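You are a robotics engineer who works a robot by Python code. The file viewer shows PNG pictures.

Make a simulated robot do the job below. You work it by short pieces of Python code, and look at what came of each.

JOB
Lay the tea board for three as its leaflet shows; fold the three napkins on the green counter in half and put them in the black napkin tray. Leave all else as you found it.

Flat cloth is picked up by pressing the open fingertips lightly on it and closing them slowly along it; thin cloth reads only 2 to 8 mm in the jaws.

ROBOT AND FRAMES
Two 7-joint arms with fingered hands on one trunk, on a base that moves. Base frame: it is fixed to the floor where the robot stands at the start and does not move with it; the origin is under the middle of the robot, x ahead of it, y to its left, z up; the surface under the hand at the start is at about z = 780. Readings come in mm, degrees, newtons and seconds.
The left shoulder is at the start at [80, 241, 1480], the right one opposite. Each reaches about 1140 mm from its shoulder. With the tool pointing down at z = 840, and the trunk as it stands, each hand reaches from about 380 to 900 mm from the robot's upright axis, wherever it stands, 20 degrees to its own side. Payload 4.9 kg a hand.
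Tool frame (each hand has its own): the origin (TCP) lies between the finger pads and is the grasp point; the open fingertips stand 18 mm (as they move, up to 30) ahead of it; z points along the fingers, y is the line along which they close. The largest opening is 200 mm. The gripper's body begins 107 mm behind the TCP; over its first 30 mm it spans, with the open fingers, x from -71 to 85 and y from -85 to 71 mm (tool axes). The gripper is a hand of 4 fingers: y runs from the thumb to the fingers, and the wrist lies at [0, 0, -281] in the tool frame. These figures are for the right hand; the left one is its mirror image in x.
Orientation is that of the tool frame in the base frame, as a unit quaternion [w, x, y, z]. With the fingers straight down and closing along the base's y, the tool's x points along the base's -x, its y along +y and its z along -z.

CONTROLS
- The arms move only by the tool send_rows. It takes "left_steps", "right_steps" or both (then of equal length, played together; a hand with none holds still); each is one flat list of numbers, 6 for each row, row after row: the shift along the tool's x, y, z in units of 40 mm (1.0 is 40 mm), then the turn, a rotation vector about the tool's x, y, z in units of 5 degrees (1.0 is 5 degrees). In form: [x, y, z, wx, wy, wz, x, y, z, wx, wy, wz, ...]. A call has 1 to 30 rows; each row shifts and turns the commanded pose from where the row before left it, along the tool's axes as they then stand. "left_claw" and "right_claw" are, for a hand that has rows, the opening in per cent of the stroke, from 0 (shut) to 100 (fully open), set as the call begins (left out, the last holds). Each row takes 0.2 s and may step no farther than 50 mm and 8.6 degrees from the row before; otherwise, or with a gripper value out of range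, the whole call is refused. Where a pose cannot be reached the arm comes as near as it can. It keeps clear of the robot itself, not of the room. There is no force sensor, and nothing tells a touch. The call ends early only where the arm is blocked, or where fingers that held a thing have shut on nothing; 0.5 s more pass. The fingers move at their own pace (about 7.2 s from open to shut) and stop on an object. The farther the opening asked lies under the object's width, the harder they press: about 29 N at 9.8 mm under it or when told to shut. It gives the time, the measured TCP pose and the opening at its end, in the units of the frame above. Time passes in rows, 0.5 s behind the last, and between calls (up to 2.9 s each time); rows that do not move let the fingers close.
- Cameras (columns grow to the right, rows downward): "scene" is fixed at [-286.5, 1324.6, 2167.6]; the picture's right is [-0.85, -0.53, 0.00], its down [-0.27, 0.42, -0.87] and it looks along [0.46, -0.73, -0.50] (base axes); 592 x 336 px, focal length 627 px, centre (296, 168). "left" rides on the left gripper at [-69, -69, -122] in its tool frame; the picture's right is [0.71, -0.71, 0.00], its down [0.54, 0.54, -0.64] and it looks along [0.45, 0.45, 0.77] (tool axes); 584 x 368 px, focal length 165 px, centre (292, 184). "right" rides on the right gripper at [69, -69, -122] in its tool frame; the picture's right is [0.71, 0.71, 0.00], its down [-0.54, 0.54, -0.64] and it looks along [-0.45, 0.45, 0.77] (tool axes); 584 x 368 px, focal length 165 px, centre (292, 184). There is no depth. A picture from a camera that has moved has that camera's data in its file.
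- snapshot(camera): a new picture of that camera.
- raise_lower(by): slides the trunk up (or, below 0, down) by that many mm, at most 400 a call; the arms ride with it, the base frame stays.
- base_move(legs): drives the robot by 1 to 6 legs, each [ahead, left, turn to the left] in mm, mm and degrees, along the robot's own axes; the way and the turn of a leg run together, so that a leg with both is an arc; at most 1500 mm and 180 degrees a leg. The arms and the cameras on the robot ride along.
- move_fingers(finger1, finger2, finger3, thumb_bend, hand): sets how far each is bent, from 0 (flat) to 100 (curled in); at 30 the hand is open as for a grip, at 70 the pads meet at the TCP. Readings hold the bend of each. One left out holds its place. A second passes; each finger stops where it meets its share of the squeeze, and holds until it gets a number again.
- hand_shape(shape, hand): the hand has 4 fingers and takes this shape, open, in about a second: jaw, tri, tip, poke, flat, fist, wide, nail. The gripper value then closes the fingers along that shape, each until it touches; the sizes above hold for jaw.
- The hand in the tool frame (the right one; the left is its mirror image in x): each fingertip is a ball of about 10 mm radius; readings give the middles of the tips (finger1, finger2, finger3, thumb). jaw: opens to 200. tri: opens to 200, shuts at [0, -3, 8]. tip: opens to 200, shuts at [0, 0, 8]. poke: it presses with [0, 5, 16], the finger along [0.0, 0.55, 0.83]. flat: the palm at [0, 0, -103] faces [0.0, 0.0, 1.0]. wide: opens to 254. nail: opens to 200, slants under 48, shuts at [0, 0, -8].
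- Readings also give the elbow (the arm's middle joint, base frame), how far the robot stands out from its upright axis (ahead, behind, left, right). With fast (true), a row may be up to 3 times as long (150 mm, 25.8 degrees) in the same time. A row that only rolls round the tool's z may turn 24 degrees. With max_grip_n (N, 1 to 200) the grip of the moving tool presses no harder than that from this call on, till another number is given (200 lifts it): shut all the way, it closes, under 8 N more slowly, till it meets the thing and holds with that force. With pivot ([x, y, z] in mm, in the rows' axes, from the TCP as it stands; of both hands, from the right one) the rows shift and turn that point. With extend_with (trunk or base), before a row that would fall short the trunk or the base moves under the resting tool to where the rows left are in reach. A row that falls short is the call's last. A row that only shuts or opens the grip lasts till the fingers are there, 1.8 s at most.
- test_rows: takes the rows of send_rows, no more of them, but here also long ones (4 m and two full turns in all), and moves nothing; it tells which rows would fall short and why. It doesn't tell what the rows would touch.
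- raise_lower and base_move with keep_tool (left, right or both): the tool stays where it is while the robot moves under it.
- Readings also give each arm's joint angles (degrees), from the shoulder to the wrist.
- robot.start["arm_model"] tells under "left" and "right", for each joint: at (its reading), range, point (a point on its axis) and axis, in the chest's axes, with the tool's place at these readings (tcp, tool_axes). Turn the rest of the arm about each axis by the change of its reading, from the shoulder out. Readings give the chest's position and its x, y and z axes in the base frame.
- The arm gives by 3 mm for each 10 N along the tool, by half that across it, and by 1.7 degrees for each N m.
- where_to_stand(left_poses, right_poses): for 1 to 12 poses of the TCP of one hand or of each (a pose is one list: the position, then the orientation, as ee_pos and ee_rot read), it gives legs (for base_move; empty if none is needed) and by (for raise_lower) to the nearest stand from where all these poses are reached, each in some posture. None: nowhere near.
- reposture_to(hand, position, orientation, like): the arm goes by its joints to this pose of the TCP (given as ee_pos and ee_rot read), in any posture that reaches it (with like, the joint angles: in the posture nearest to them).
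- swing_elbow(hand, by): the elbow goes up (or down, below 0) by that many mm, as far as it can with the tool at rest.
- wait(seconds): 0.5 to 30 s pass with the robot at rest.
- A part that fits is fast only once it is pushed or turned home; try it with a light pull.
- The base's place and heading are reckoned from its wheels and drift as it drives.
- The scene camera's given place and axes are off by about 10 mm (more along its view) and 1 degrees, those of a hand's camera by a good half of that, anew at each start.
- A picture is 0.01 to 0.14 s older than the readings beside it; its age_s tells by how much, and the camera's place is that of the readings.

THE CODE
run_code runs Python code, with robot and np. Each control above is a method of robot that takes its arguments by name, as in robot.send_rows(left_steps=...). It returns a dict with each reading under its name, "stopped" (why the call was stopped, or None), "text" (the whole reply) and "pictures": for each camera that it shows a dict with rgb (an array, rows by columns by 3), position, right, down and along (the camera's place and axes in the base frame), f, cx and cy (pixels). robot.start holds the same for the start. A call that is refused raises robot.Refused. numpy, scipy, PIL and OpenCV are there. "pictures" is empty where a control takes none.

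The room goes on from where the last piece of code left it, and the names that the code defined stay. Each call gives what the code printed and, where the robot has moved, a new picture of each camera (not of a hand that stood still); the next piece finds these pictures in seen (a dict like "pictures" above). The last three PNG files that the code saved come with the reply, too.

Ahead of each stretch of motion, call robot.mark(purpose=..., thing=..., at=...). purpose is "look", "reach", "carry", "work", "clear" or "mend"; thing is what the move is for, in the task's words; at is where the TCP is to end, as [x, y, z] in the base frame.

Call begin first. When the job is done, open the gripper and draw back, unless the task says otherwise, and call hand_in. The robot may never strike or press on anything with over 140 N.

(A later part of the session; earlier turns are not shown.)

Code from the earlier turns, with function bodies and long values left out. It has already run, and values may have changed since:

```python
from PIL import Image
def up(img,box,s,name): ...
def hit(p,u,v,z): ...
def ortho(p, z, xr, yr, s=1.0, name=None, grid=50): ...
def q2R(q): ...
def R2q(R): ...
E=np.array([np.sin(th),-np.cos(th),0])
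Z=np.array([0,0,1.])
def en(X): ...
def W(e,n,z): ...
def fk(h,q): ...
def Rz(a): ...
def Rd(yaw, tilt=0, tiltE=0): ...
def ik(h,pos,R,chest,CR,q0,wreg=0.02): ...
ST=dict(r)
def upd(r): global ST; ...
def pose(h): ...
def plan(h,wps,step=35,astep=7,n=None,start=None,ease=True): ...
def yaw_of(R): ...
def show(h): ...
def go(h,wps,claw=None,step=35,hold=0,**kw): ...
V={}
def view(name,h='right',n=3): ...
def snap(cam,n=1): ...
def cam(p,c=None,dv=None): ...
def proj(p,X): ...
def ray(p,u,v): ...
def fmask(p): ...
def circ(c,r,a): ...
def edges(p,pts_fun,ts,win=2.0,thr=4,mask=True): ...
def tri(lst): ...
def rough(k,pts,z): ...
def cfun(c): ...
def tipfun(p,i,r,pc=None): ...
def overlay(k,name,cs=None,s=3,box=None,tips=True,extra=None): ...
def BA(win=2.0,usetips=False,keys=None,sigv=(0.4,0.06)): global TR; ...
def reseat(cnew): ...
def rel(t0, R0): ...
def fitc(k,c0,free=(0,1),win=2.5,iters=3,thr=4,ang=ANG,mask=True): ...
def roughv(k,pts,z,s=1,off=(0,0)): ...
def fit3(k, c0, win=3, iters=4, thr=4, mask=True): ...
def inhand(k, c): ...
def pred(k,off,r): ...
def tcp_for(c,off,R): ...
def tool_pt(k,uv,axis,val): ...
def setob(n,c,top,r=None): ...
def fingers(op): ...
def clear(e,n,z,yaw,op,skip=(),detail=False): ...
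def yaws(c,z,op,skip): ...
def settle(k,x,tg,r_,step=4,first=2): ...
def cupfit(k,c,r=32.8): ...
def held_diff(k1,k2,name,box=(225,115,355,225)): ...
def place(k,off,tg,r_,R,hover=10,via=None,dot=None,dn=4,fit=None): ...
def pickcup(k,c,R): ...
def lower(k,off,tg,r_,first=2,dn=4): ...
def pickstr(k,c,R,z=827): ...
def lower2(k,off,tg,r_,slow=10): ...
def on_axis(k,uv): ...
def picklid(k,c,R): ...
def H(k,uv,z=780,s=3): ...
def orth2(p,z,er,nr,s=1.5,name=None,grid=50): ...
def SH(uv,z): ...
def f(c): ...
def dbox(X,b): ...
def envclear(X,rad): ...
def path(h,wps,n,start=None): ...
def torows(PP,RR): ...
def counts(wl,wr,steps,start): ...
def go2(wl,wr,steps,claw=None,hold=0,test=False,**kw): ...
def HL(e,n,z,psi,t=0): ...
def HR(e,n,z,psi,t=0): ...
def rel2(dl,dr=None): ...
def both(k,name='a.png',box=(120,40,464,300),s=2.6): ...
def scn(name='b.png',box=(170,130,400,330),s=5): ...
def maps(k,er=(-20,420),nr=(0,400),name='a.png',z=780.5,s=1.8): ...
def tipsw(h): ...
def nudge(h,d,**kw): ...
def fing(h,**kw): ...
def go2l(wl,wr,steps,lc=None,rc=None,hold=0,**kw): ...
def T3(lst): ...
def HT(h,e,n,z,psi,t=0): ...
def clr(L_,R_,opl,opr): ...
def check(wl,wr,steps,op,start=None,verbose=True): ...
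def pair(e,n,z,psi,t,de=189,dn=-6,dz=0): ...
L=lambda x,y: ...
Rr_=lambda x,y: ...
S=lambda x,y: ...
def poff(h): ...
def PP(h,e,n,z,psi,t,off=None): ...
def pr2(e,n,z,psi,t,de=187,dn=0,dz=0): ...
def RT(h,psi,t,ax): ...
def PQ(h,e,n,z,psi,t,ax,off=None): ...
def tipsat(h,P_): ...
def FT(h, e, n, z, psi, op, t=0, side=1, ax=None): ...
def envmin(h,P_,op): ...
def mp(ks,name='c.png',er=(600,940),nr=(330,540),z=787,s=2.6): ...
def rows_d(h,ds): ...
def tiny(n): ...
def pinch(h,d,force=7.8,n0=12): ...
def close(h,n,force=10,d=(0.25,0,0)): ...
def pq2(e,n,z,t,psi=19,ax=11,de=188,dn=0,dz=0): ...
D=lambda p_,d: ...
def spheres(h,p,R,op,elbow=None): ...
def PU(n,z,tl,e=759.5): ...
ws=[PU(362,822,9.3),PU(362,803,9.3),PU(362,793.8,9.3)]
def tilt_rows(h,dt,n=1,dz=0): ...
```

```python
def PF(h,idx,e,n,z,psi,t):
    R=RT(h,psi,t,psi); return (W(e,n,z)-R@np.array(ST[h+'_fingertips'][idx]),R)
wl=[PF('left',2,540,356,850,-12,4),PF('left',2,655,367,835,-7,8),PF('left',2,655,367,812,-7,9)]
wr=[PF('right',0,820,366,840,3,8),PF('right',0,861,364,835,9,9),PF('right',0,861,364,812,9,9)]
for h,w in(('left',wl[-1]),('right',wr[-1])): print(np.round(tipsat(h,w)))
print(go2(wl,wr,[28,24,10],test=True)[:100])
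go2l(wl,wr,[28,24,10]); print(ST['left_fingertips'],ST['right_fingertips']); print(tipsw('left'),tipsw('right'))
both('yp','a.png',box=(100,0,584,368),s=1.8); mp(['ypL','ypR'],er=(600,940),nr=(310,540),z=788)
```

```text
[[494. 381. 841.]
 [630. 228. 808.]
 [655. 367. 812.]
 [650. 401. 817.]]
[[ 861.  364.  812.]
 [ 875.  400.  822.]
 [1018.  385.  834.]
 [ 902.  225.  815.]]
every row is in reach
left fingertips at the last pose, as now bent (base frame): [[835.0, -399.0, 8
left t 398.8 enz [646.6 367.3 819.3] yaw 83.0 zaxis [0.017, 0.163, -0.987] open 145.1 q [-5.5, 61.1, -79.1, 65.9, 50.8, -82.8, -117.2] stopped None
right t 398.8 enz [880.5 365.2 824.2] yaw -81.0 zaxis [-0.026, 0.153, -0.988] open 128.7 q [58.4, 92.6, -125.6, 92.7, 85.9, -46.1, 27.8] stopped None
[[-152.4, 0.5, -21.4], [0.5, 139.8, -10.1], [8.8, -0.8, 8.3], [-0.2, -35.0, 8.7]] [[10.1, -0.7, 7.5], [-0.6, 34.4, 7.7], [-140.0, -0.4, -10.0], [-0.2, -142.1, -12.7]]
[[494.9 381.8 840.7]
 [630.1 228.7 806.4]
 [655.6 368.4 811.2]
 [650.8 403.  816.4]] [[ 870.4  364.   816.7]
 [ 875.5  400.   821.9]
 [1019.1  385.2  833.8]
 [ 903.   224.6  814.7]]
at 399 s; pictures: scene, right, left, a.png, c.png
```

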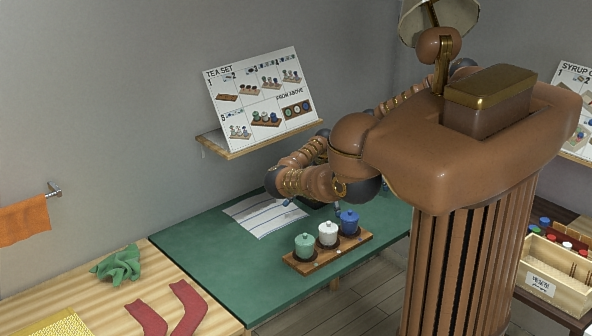

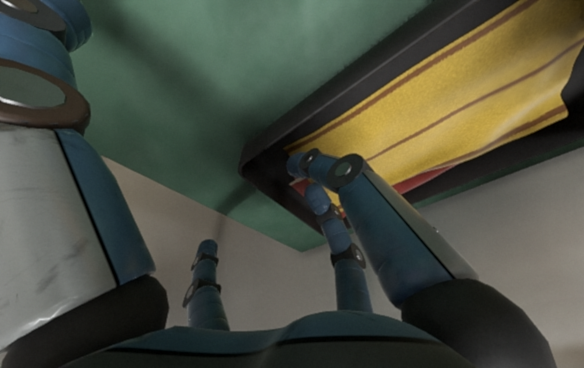

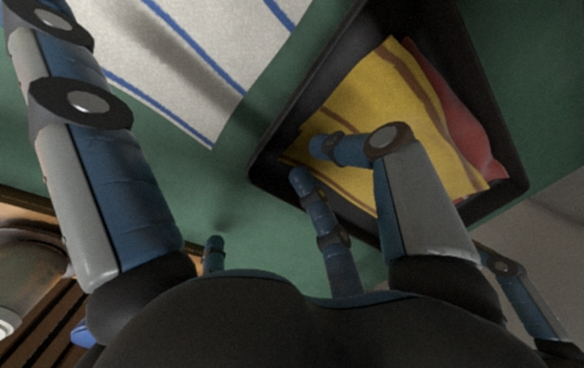

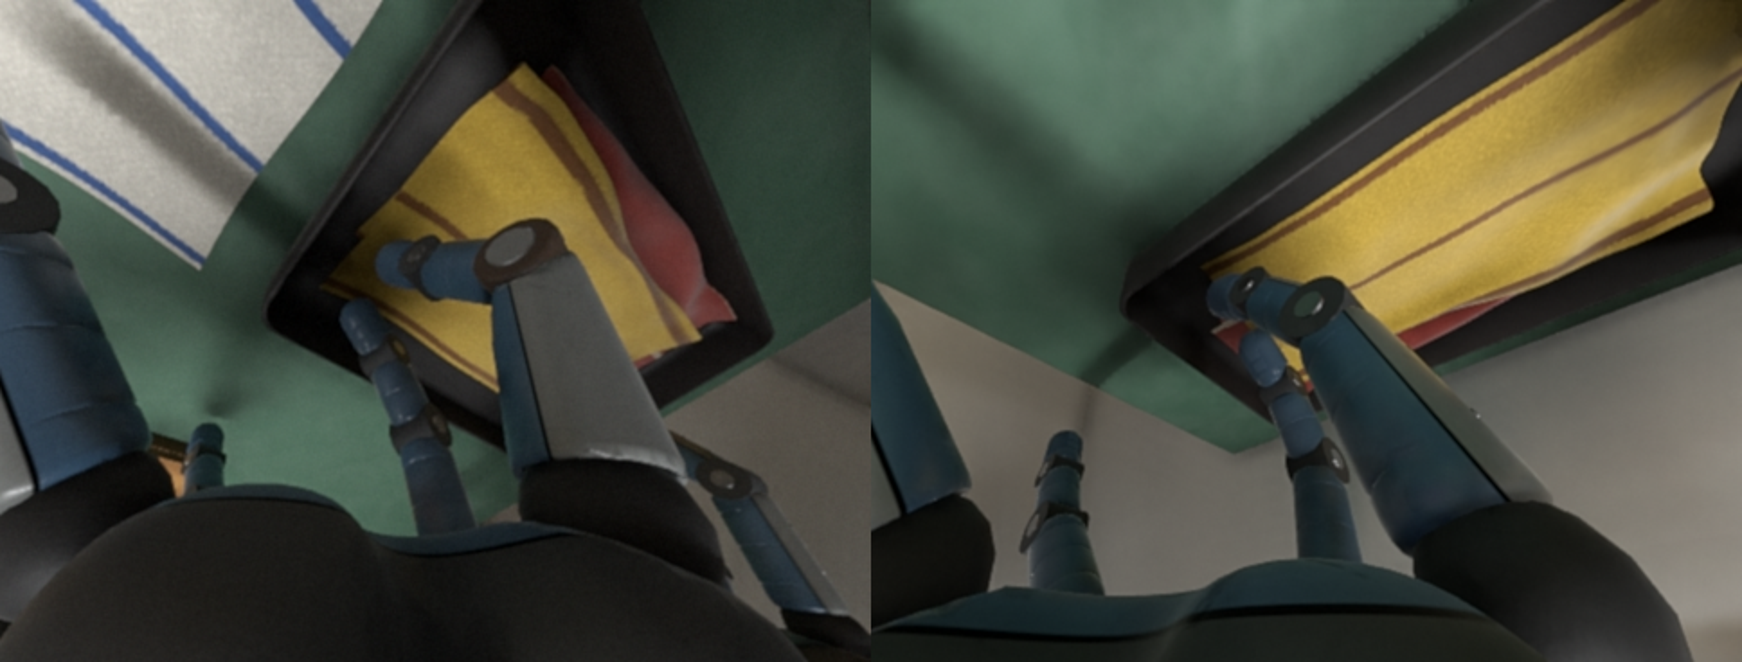

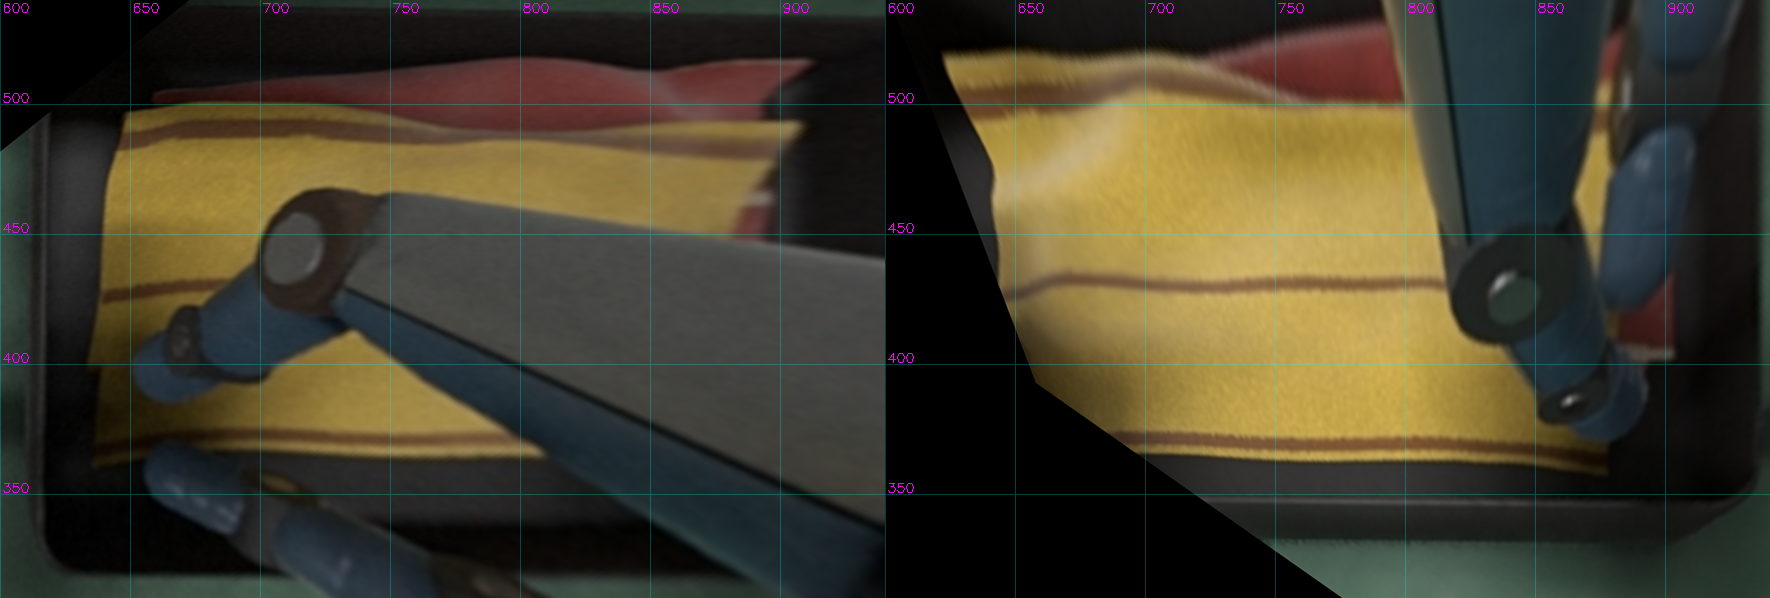

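```python
wl=[PF('left',2,655,368,801,-7,7.7),PF('left',2,655,368,794.2,-7,7.7),PF('left',2,655,368,794.2,-7,7.7),PF('left',2,655,396,794.2,-7,7.7)]
wr=[PF('right',0,863,365,801,9,8.3),PF('right',0,863,365,793.6,9,8.3),PF('right',0,863,365,793.6,9,8.3),PF('right',0,863,393,793.6,9,8.3)]
n=[2,2,1,7]
r=upd(robot.send_rows(left_steps=torows(*path('left',wl,n)),right_steps=torows(*path('right',wr,n)))); show('left'); show('right'); print(tipsw('left'),tipsw('right'))
both('yq','a.png',box=(160,20,584,300),s=2.1); mp(['yqL','yqR'],er=(600,940),nr=(310,540),z=788)
```

```text
left t 401.6 enz [645.5 394.2 804.2] yaw 83.1 zaxis [0.02, 0.132, -0.991] open 145.1 q [-9.1, 61.8, -76.9, 55.7, 53.1, -79.5, -123.2] stopped None
right t 401.6 enz [870.8 394.7 804.9] yaw -80.9 zaxis [-0.023, 0.146, -0.989] open 124.0 q [54.5, 89.2, -125.0, 85.6, 87.6, -47.1, 24.8] stopped None
[[493.7 409.2 824.7]
 [629.2 255.3 795.6]
 [654.6 393.7 796. ]
 [650.1 429.7 800.7]] [[ 862.1  390.4  795.5]
 [ 865.8  429.5  802.4]
 [1009.3  415.1  814.8]
 [ 893.6  254.2  796.4]]
at 405 s; pictures: scene, right, left, a.png, c.png
```

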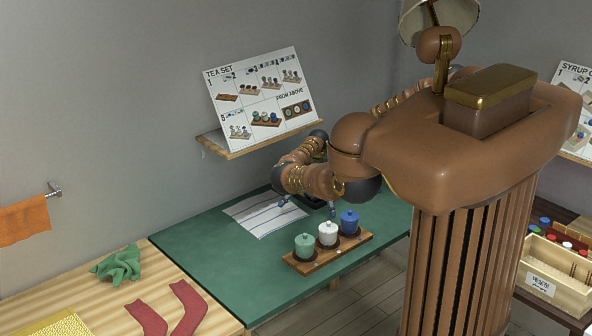

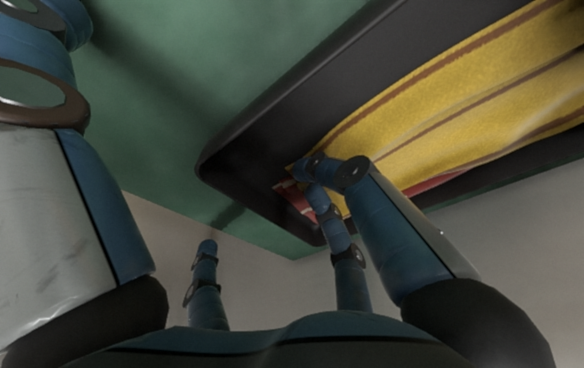

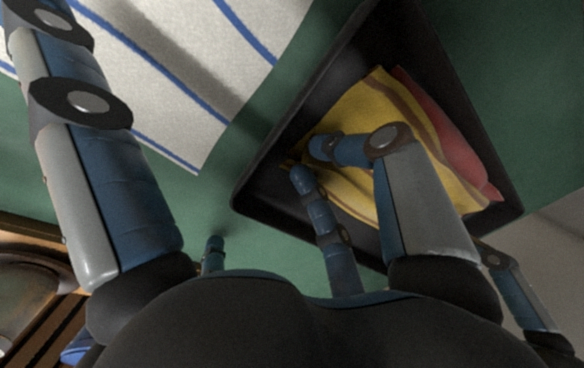

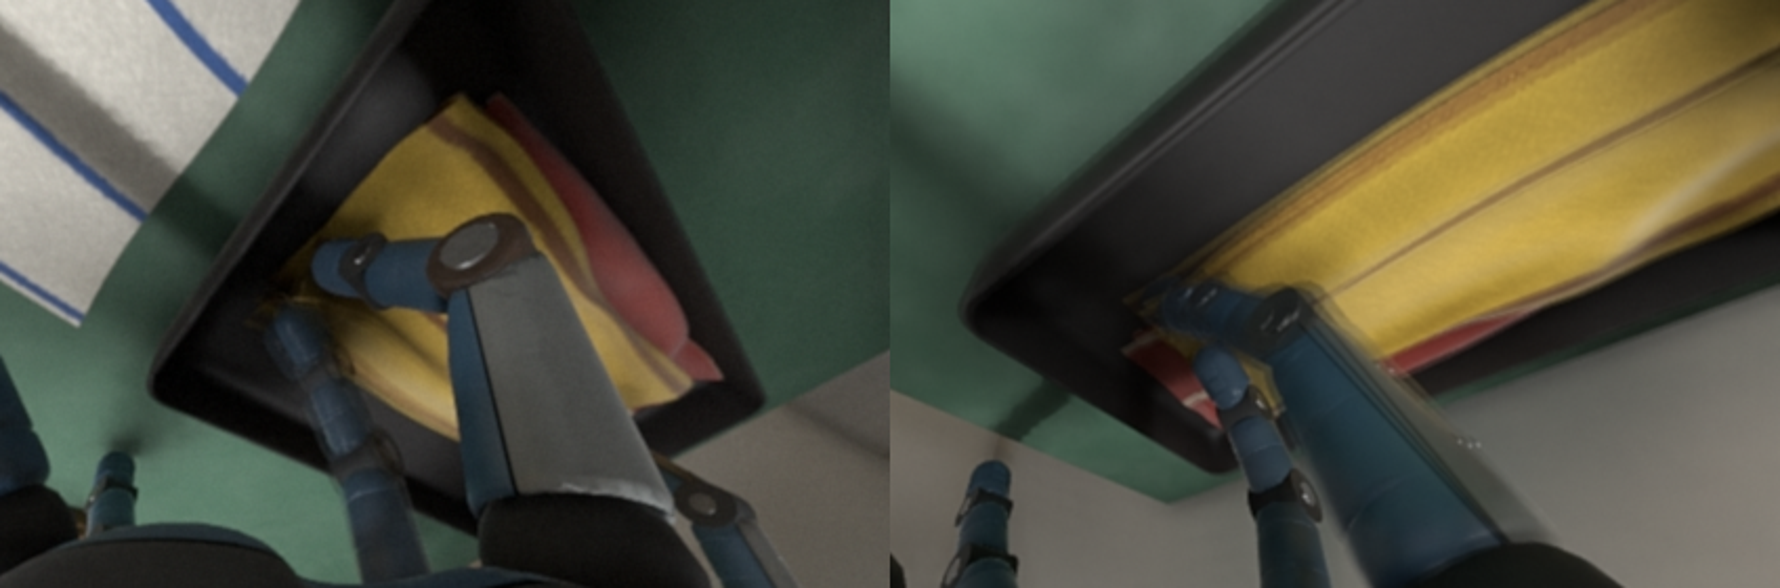

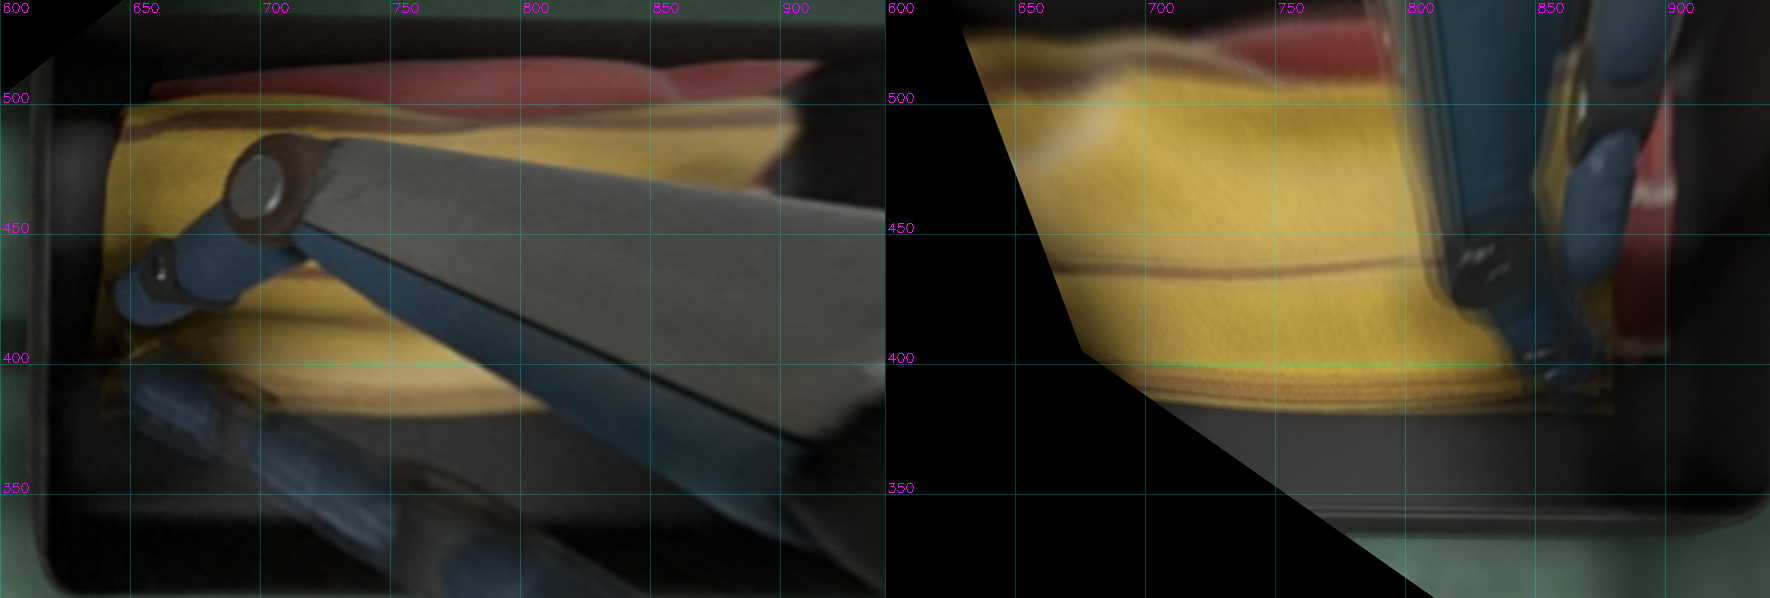

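```python
for i in range(3):
    view('yrL','left',1); view('yrR','right',1); print(ST['t'],np.round(tipsw('left')[2:]).tolist(),np.round(tipsw('right')[:2]).tolist(),ST['left_fingertips'][2],ST['right_fingertips'][0],ST['left_bend'],ST['right_bend'])
view('yrL','left',4); view('yrR','right',4)
x0,y0,x1,y1=(200,20,584,300); im=np.concatenate([V['yrL']['rgb'][y0:y1,x0:x1],V['yrR']['rgb'][y0:y1,x0:x1]],1); Image.fromarray(im).resize((int(im.shape[1]*2.3),int(im.shape[0]*2.3)),Image.BICUBIC).save('a.png')
mp(['yrL','yrR'],er=(600,940),nr=(310,540),z=788)
```

```text
401.6 [[655.0, 394.0, 796.0], [650.0, 430.0, 801.0]] [[862.0, 390.0, 795.0], [866.0, 430.0, 802.0]] [9.1, 0.5, 8.2] [9.3, -4.3, 8.9] [0.0, 0.0, 70.0, 60.0] [70.0, 60.0, 2.0, 8.0]
401.6 [[655.0, 394.0, 796.0], [650.0, 430.0, 801.0]] [[862.0, 390.0, 795.0], [866.0, 430.0, 802.0]] [9.1, 0.5, 8.2] [9.3, -4.3, 8.9] [0.0, 0.0, 70.0, 60.0] [70.0, 60.0, 2.0, 8.0]
401.6 [[655.0, 394.0, 796.0], [650.0, 430.0, 801.0]] [[862.0, 390.0, 795.0], [866.0, 430.0, 802.0]] [9.1, 0.5, 8.2] [9.3, -4.3, 8.9] [0.0, 0.0, 70.0, 60.0] [70.0, 60.0, 2.0, 8.0]
at 409 s; pictures: a.png, c.png
```

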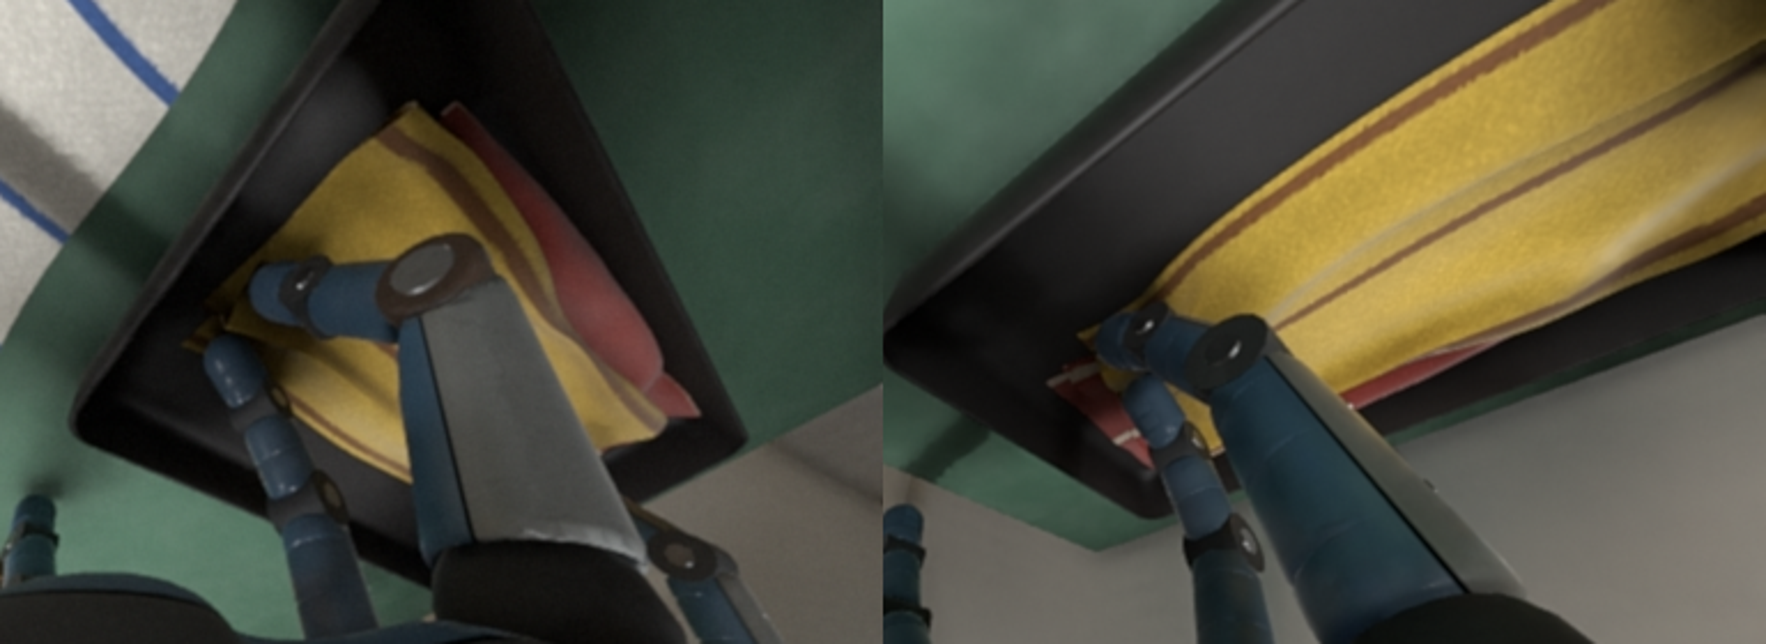

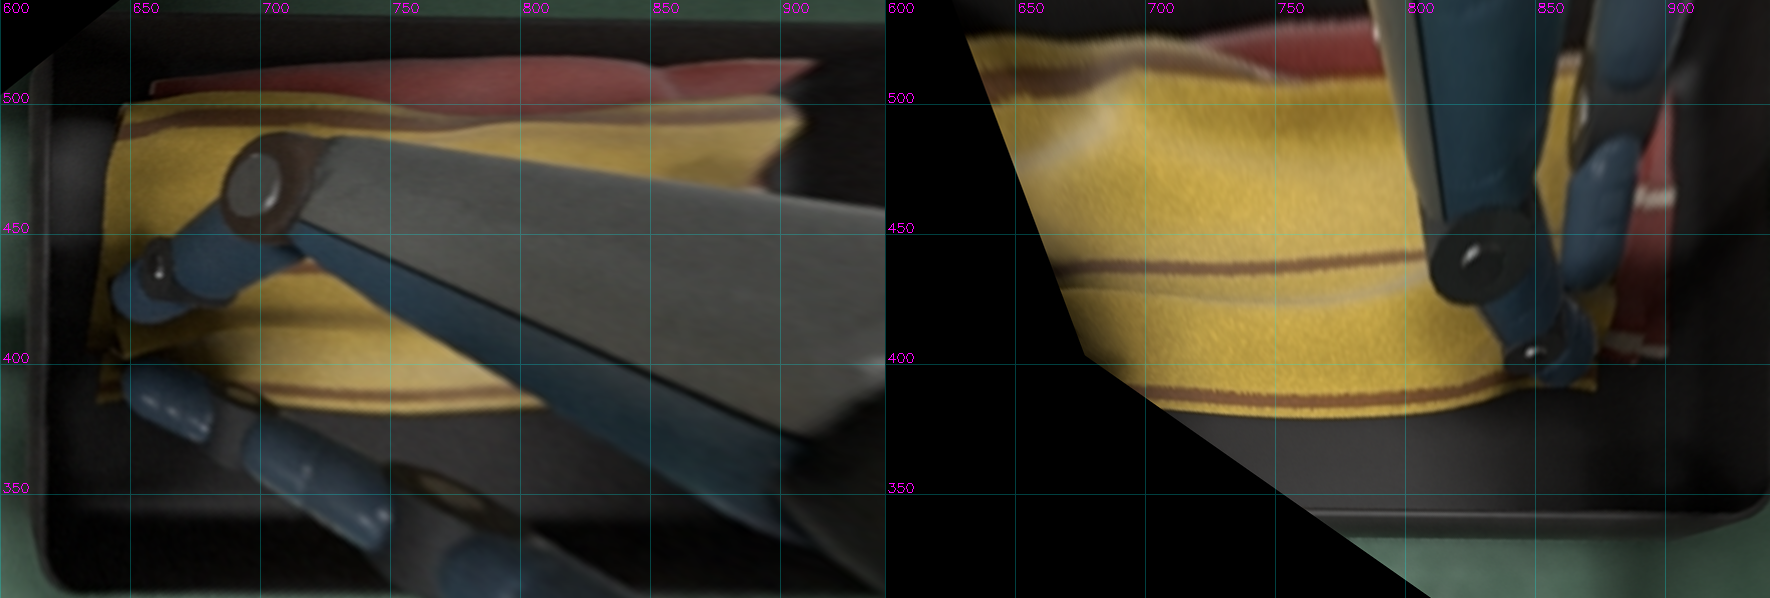

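```python
r=upd(robot.send_rows(left_steps=rows_d('left',[(0,2,0)]),right_steps=rows_d('right',[(0,1,0)]),max_grip_n=9)); print(tipsw('left')[2:],tipsw('right')[:2])
fing('left',thumb_bend=71); fing('right',finger2=71); upd(robot.wait(seconds=1.0))
print(ST['left_fingertips'],ST['right_fingertips']); print(tipsw('left')[2:],tipsw('right')[:2])
def pair_pic(k,name='a.png',box=(220,90,420,270),s=4.4,n=3):
    view(k+'L','left',n); view(k+'R','right',n); x0,y0,x1,y1=box
    im=np.concatenate([V[k+'L']['rgb'][y0:y1,x0:x1],V[k+'R']['rgb'][y0:y1,x0:x1]],1); im=(255*(im/255.)**0.75).astype(np.uint8)
    Image.fromarray(im).resize((int(im.shape[1]*s),int(im.shape[0]*s)),Image.BICUBIC).save(name)
pair_pic('ys'); mp(['ysL','ysR'],er=(600,940),nr=(310,540),z=788)
```

```text
[[654.8 395.3 795.8]
 [650.2 432.2 800.6]] [[864.  398.8 796.2]
 [867.2 430.  800.7]]
left [[0.5, 139.8, -10.1], [0.1, -26.0, 12.1]] [0.0, 0.0, 70.0, 68.0] z 804.7 None
right [[0.0, 28.1, 10.0], [-0.2, -142.1, -12.7]] [71.0, 62.0, 2.0, 8.0] z 803.2 None
[[-154.1, 0.1, -21.5], [0.5, 139.8, -10.1], [9.0, 3.2, 7.0], [0.8, -13.2, 9.1]] [[8.1, 1.3, 7.8], [-0.2, 24.8, 11.8], [-140.0, -0.4, -10.0], [-0.2, -142.1, -12.7]]
[[654.6 393.7 796.8]
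 [648.5 411.1 796.9]] [[863.8 398.  797.2]
 [868.3 422.9 796.9]]
at 415 s; pictures: scene, right, a.png, c.png
```

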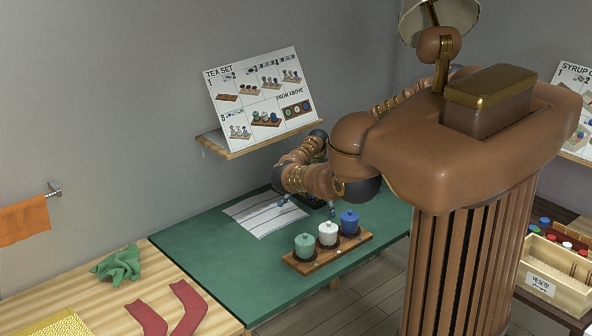

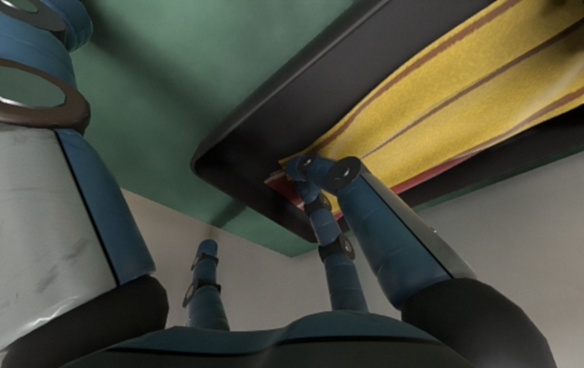

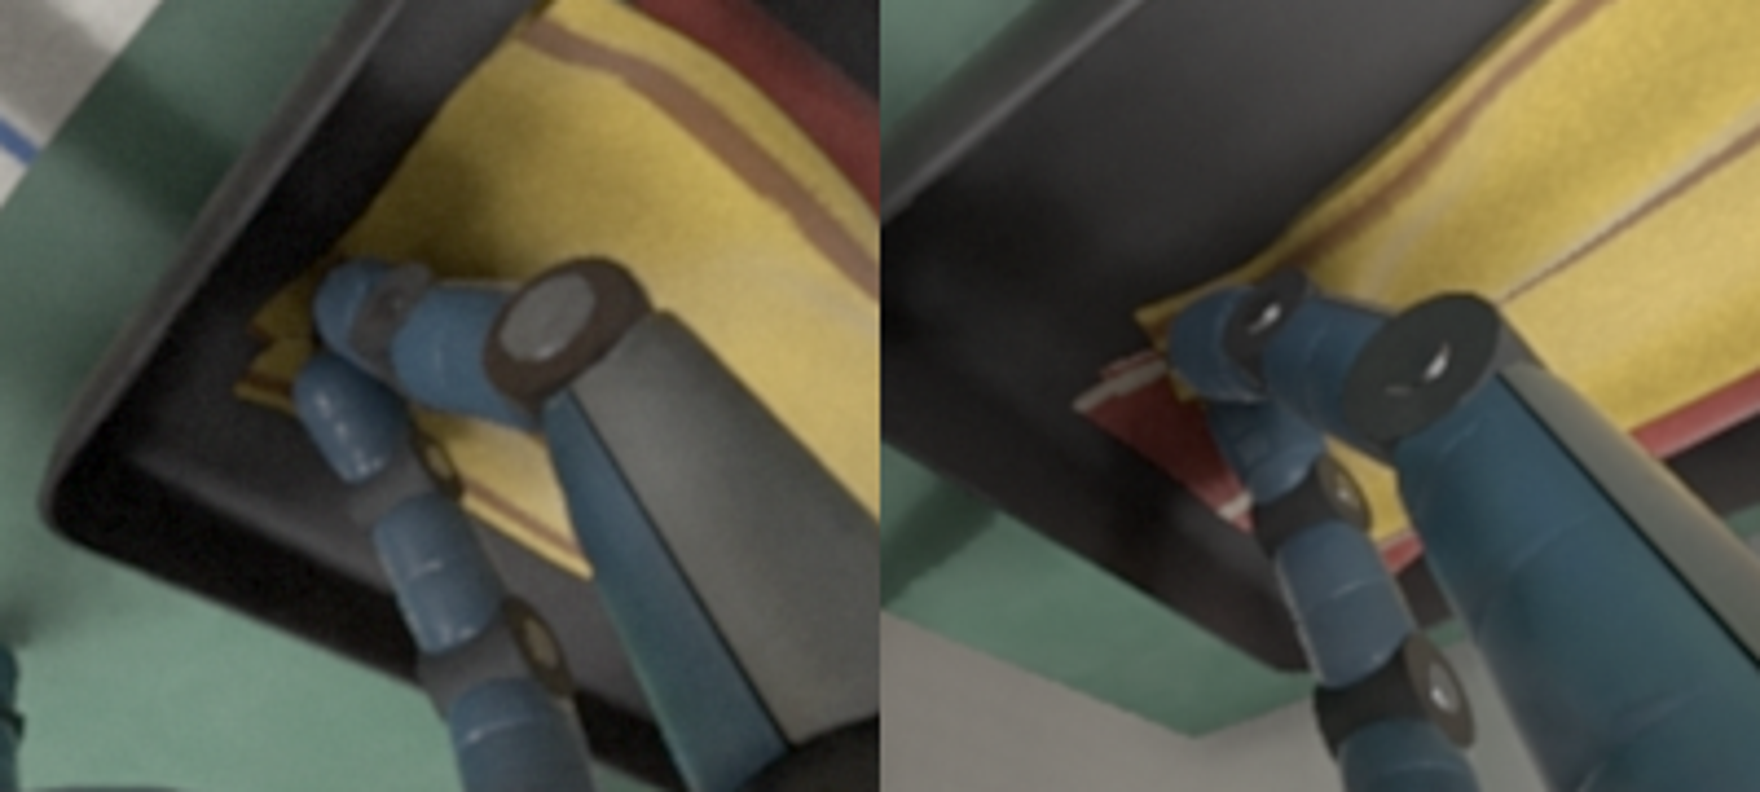

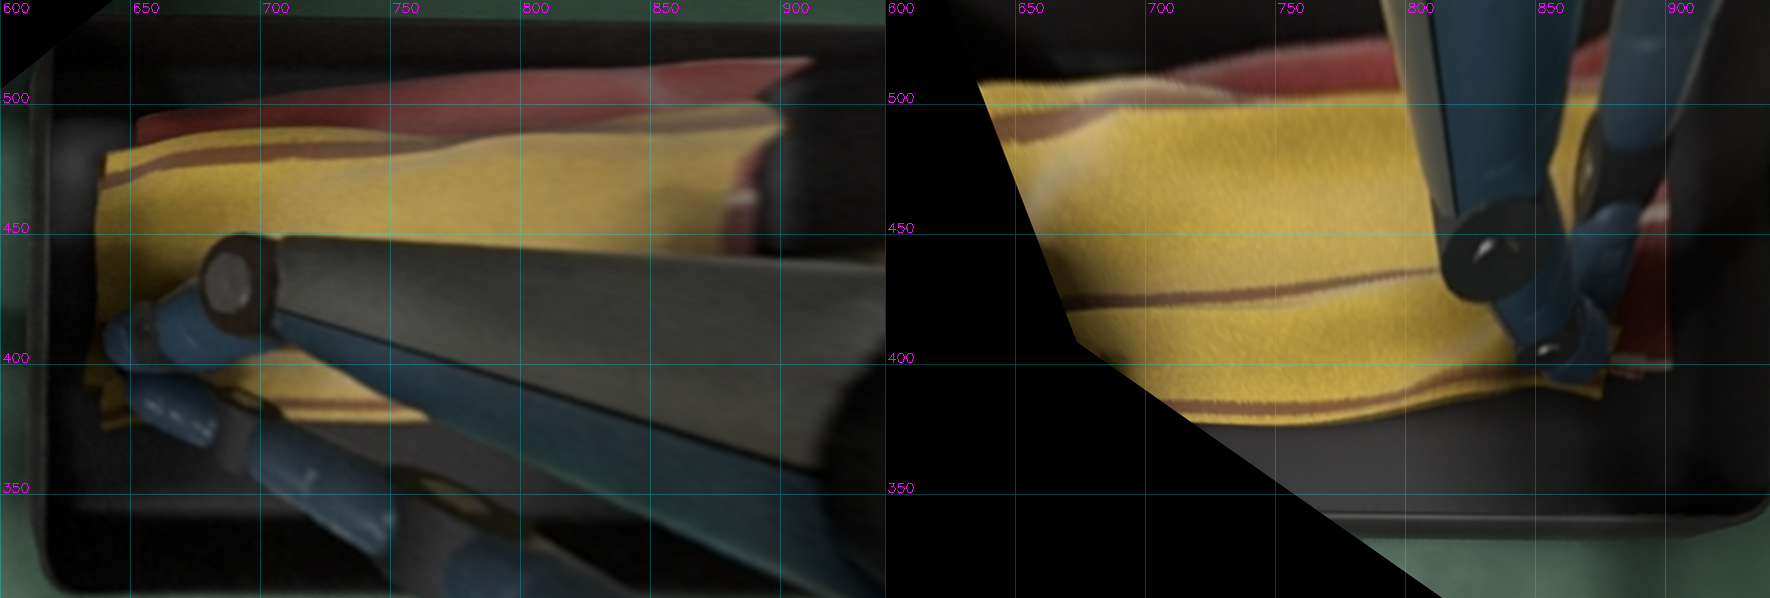

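```python
import inspect
pair_pic('y0','a.png',box=(160,60,460,300),s=3)
both('y0','b.png',box=(0,0,584,368),s=1.6)
show('left');show('right');print(tipsw('left'),tipsw('right'))
p=snap('scene',2); Image.fromarray(p['rgb']).resize((1184,672),Image.BICUBIC).save('c.png')
```

```text
left t 413.4 enz [645.9 397.  804.1] yaw 83.1 zaxis [0.021, 0.136, -0.99] open 143.1 q [-9.2, 61.9, -76.9, 55.3, 53.1, -79.3, -123.4] stopped None
right t 413.4 enz [872.2 396.8 804.7] yaw -80.9 zaxis [-0.021, 0.154, -0.988] open 130.7 q [54.5, 89.3, -125.1, 85.7, 86.9, -46.6, 25.2] stopped None
[[492.5 412.5 824.7]
 [629.6 258.1 794.8]
 [654.6 393.7 796.8]
 [648.5 411.1 796.9]] [[ 863.8  398.   797.2]
 [ 868.3  422.9  796.9]
 [1010.7  417.   815.1]
 [ 894.9  256.3  795.1]]
at 415 s; pictures: a.png, b.png, c.png
```

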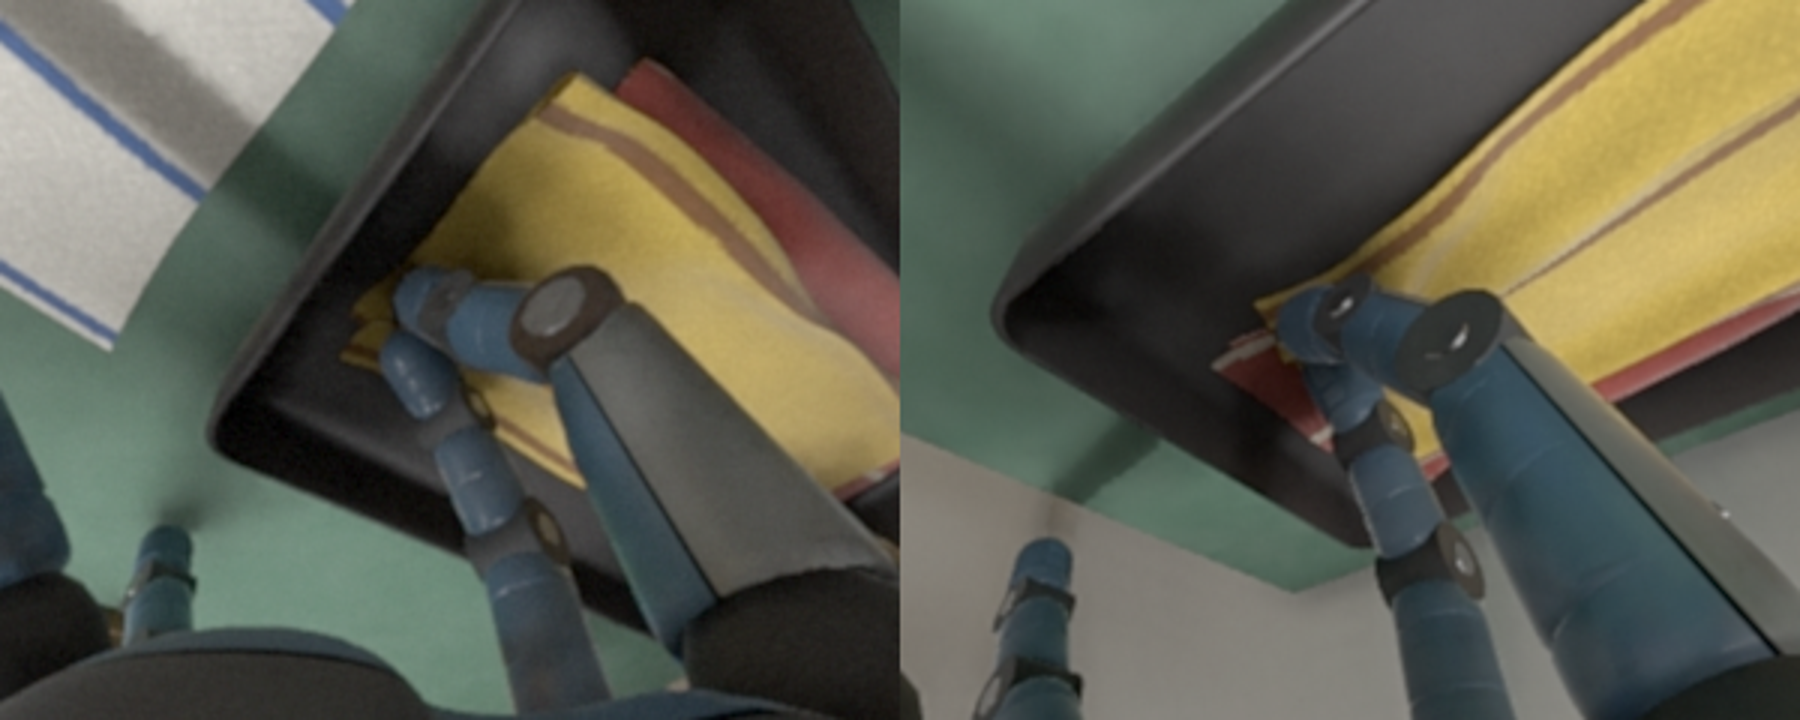

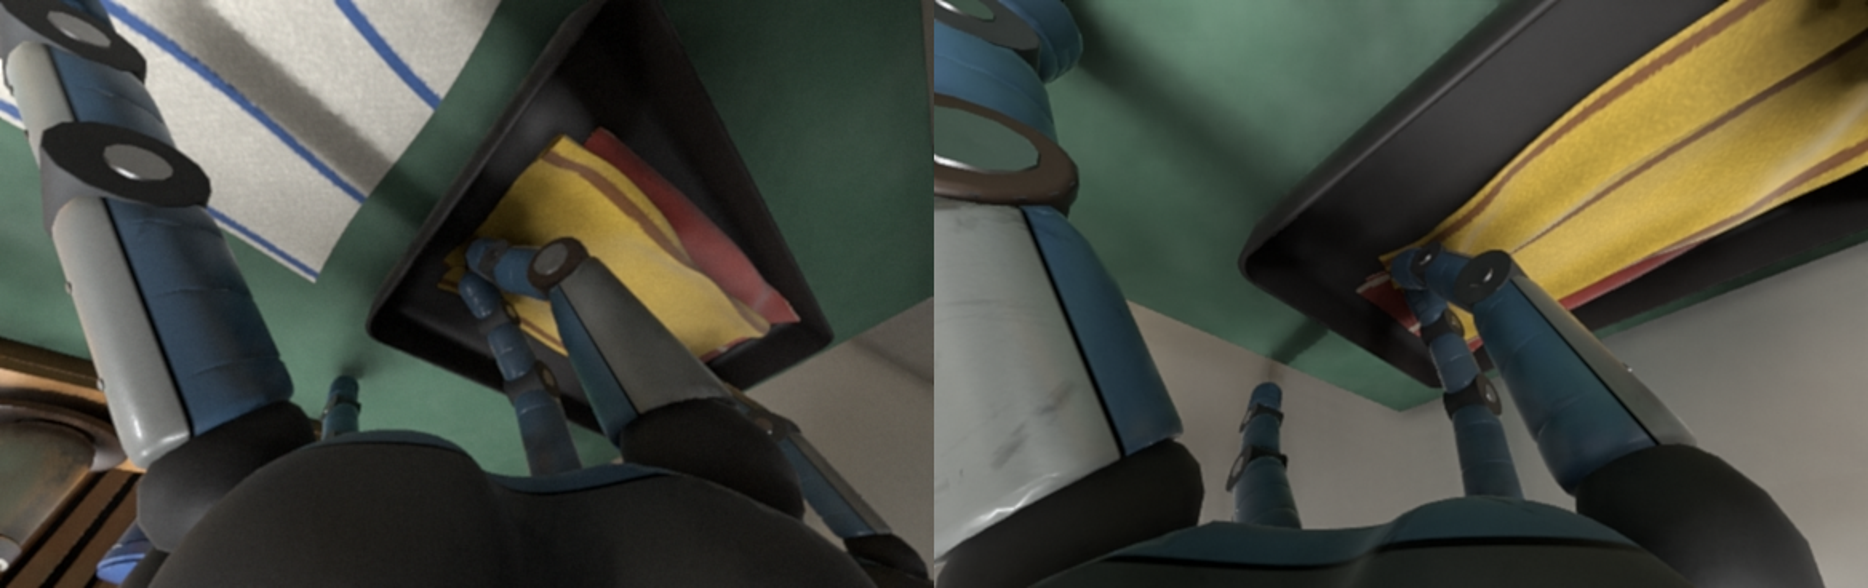

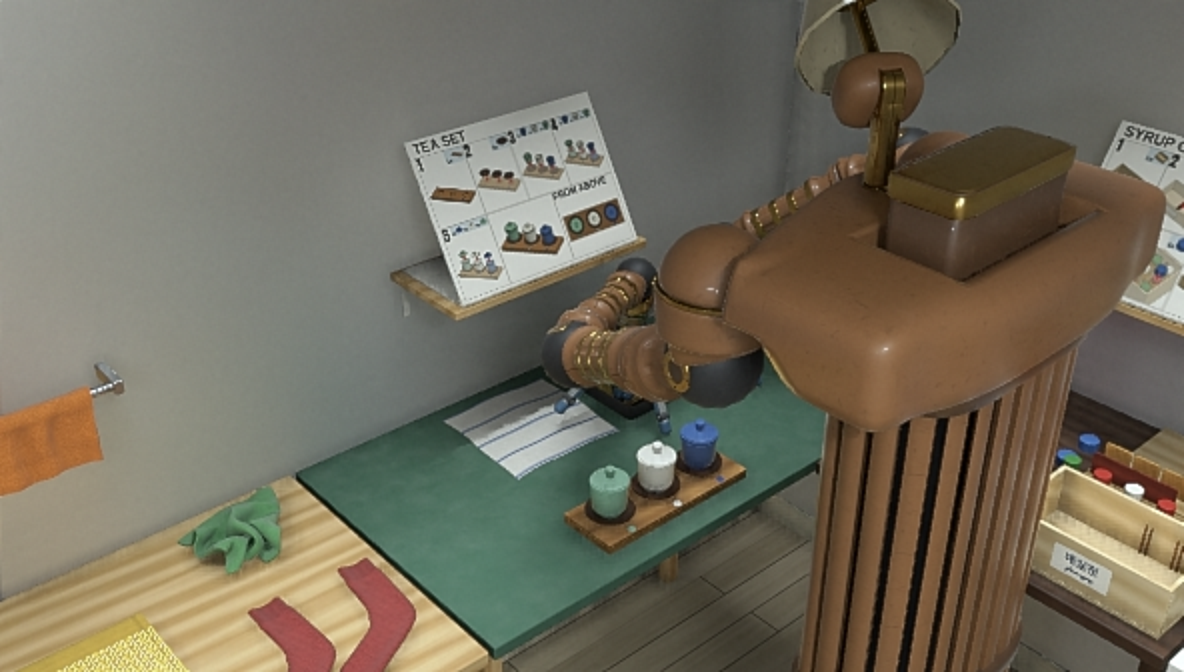

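```python
robot.mark(purpose='mend',thing='yellow napkin',at=[float(x) for x in pose('right')[0]])
print(ST['right_bend'],ST['left_bend'])
r=upd(robot.send_rows(right_steps=rows_d('right',[(0,0,1.2)])))
fing('right',finger2=74)
print(tipsw('right'))
pair_pic('y1','a.png',box=(200,100,420,260),s=4)
```

```text
[71.0, 62.0, 2.0, 8.0] [0.0, 0.0, 70.0, 70.0]
right [[-1.0, 19.2, 11.0], [-0.2, -142.1, -12.7]] [71.0, 65.0, 2.0, 8.0] z 805.2 None
[[ 863.9  396.8  798.2]
 [ 869.5  416.7  797.3]
 [1010.3  416.2  815.2]
 [ 894.3  255.6  796.1]]
at 417 s; pictures: scene, a.png
```

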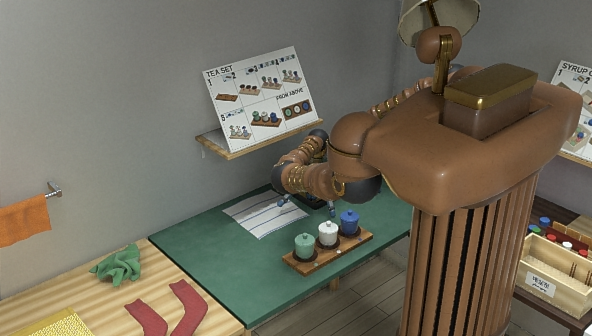

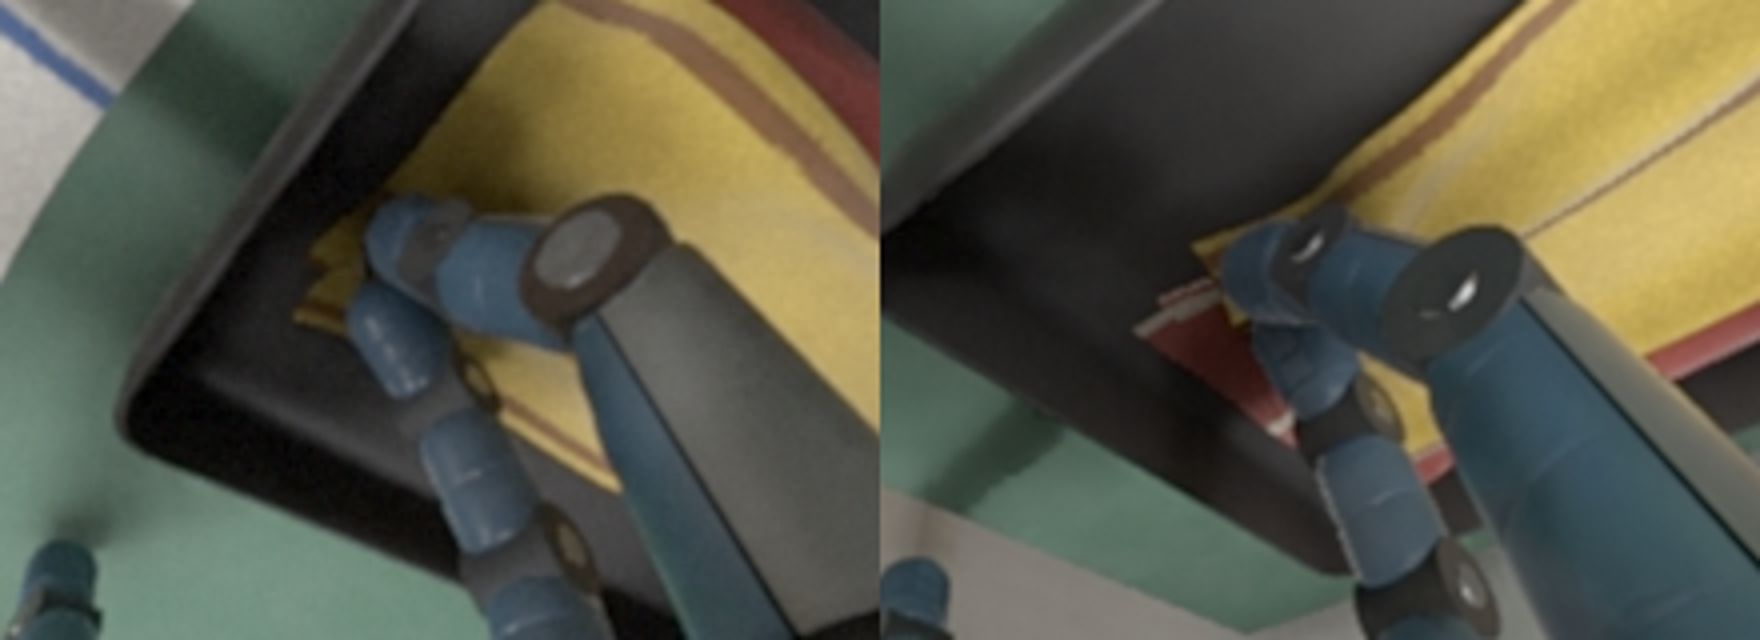

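```python
robot.mark(purpose='mend',thing='yellow napkin',at=[float(x) for x in pose('right')[0]+np.array([0,0,18])])
ds=[(0,0,3),(0,1,5),(0,2,5),(0,2,5)]
r=upd(robot.send_rows(left_steps=rows_d('left',ds),right_steps=rows_d('right',ds)))
print(r['stopped'],tipsw('left'),tipsw('right'))
pair_pic('y2','a.png',box=(180,70,460,280),s=3.2)
```

```text
None [[492.4 417.1 841.8]
 [629.5 262.7 811.6]
 [653.9 397.5 813.1]
 [648.3 415.7 813.4]] [[ 863.9  400.4  813.2]
 [ 870.3  419.9  813.4]
 [1010.7  420.5  830.8]
 [ 895.   259.6  812. ]]
at 418 s; pictures: scene, right, left, a.png
```

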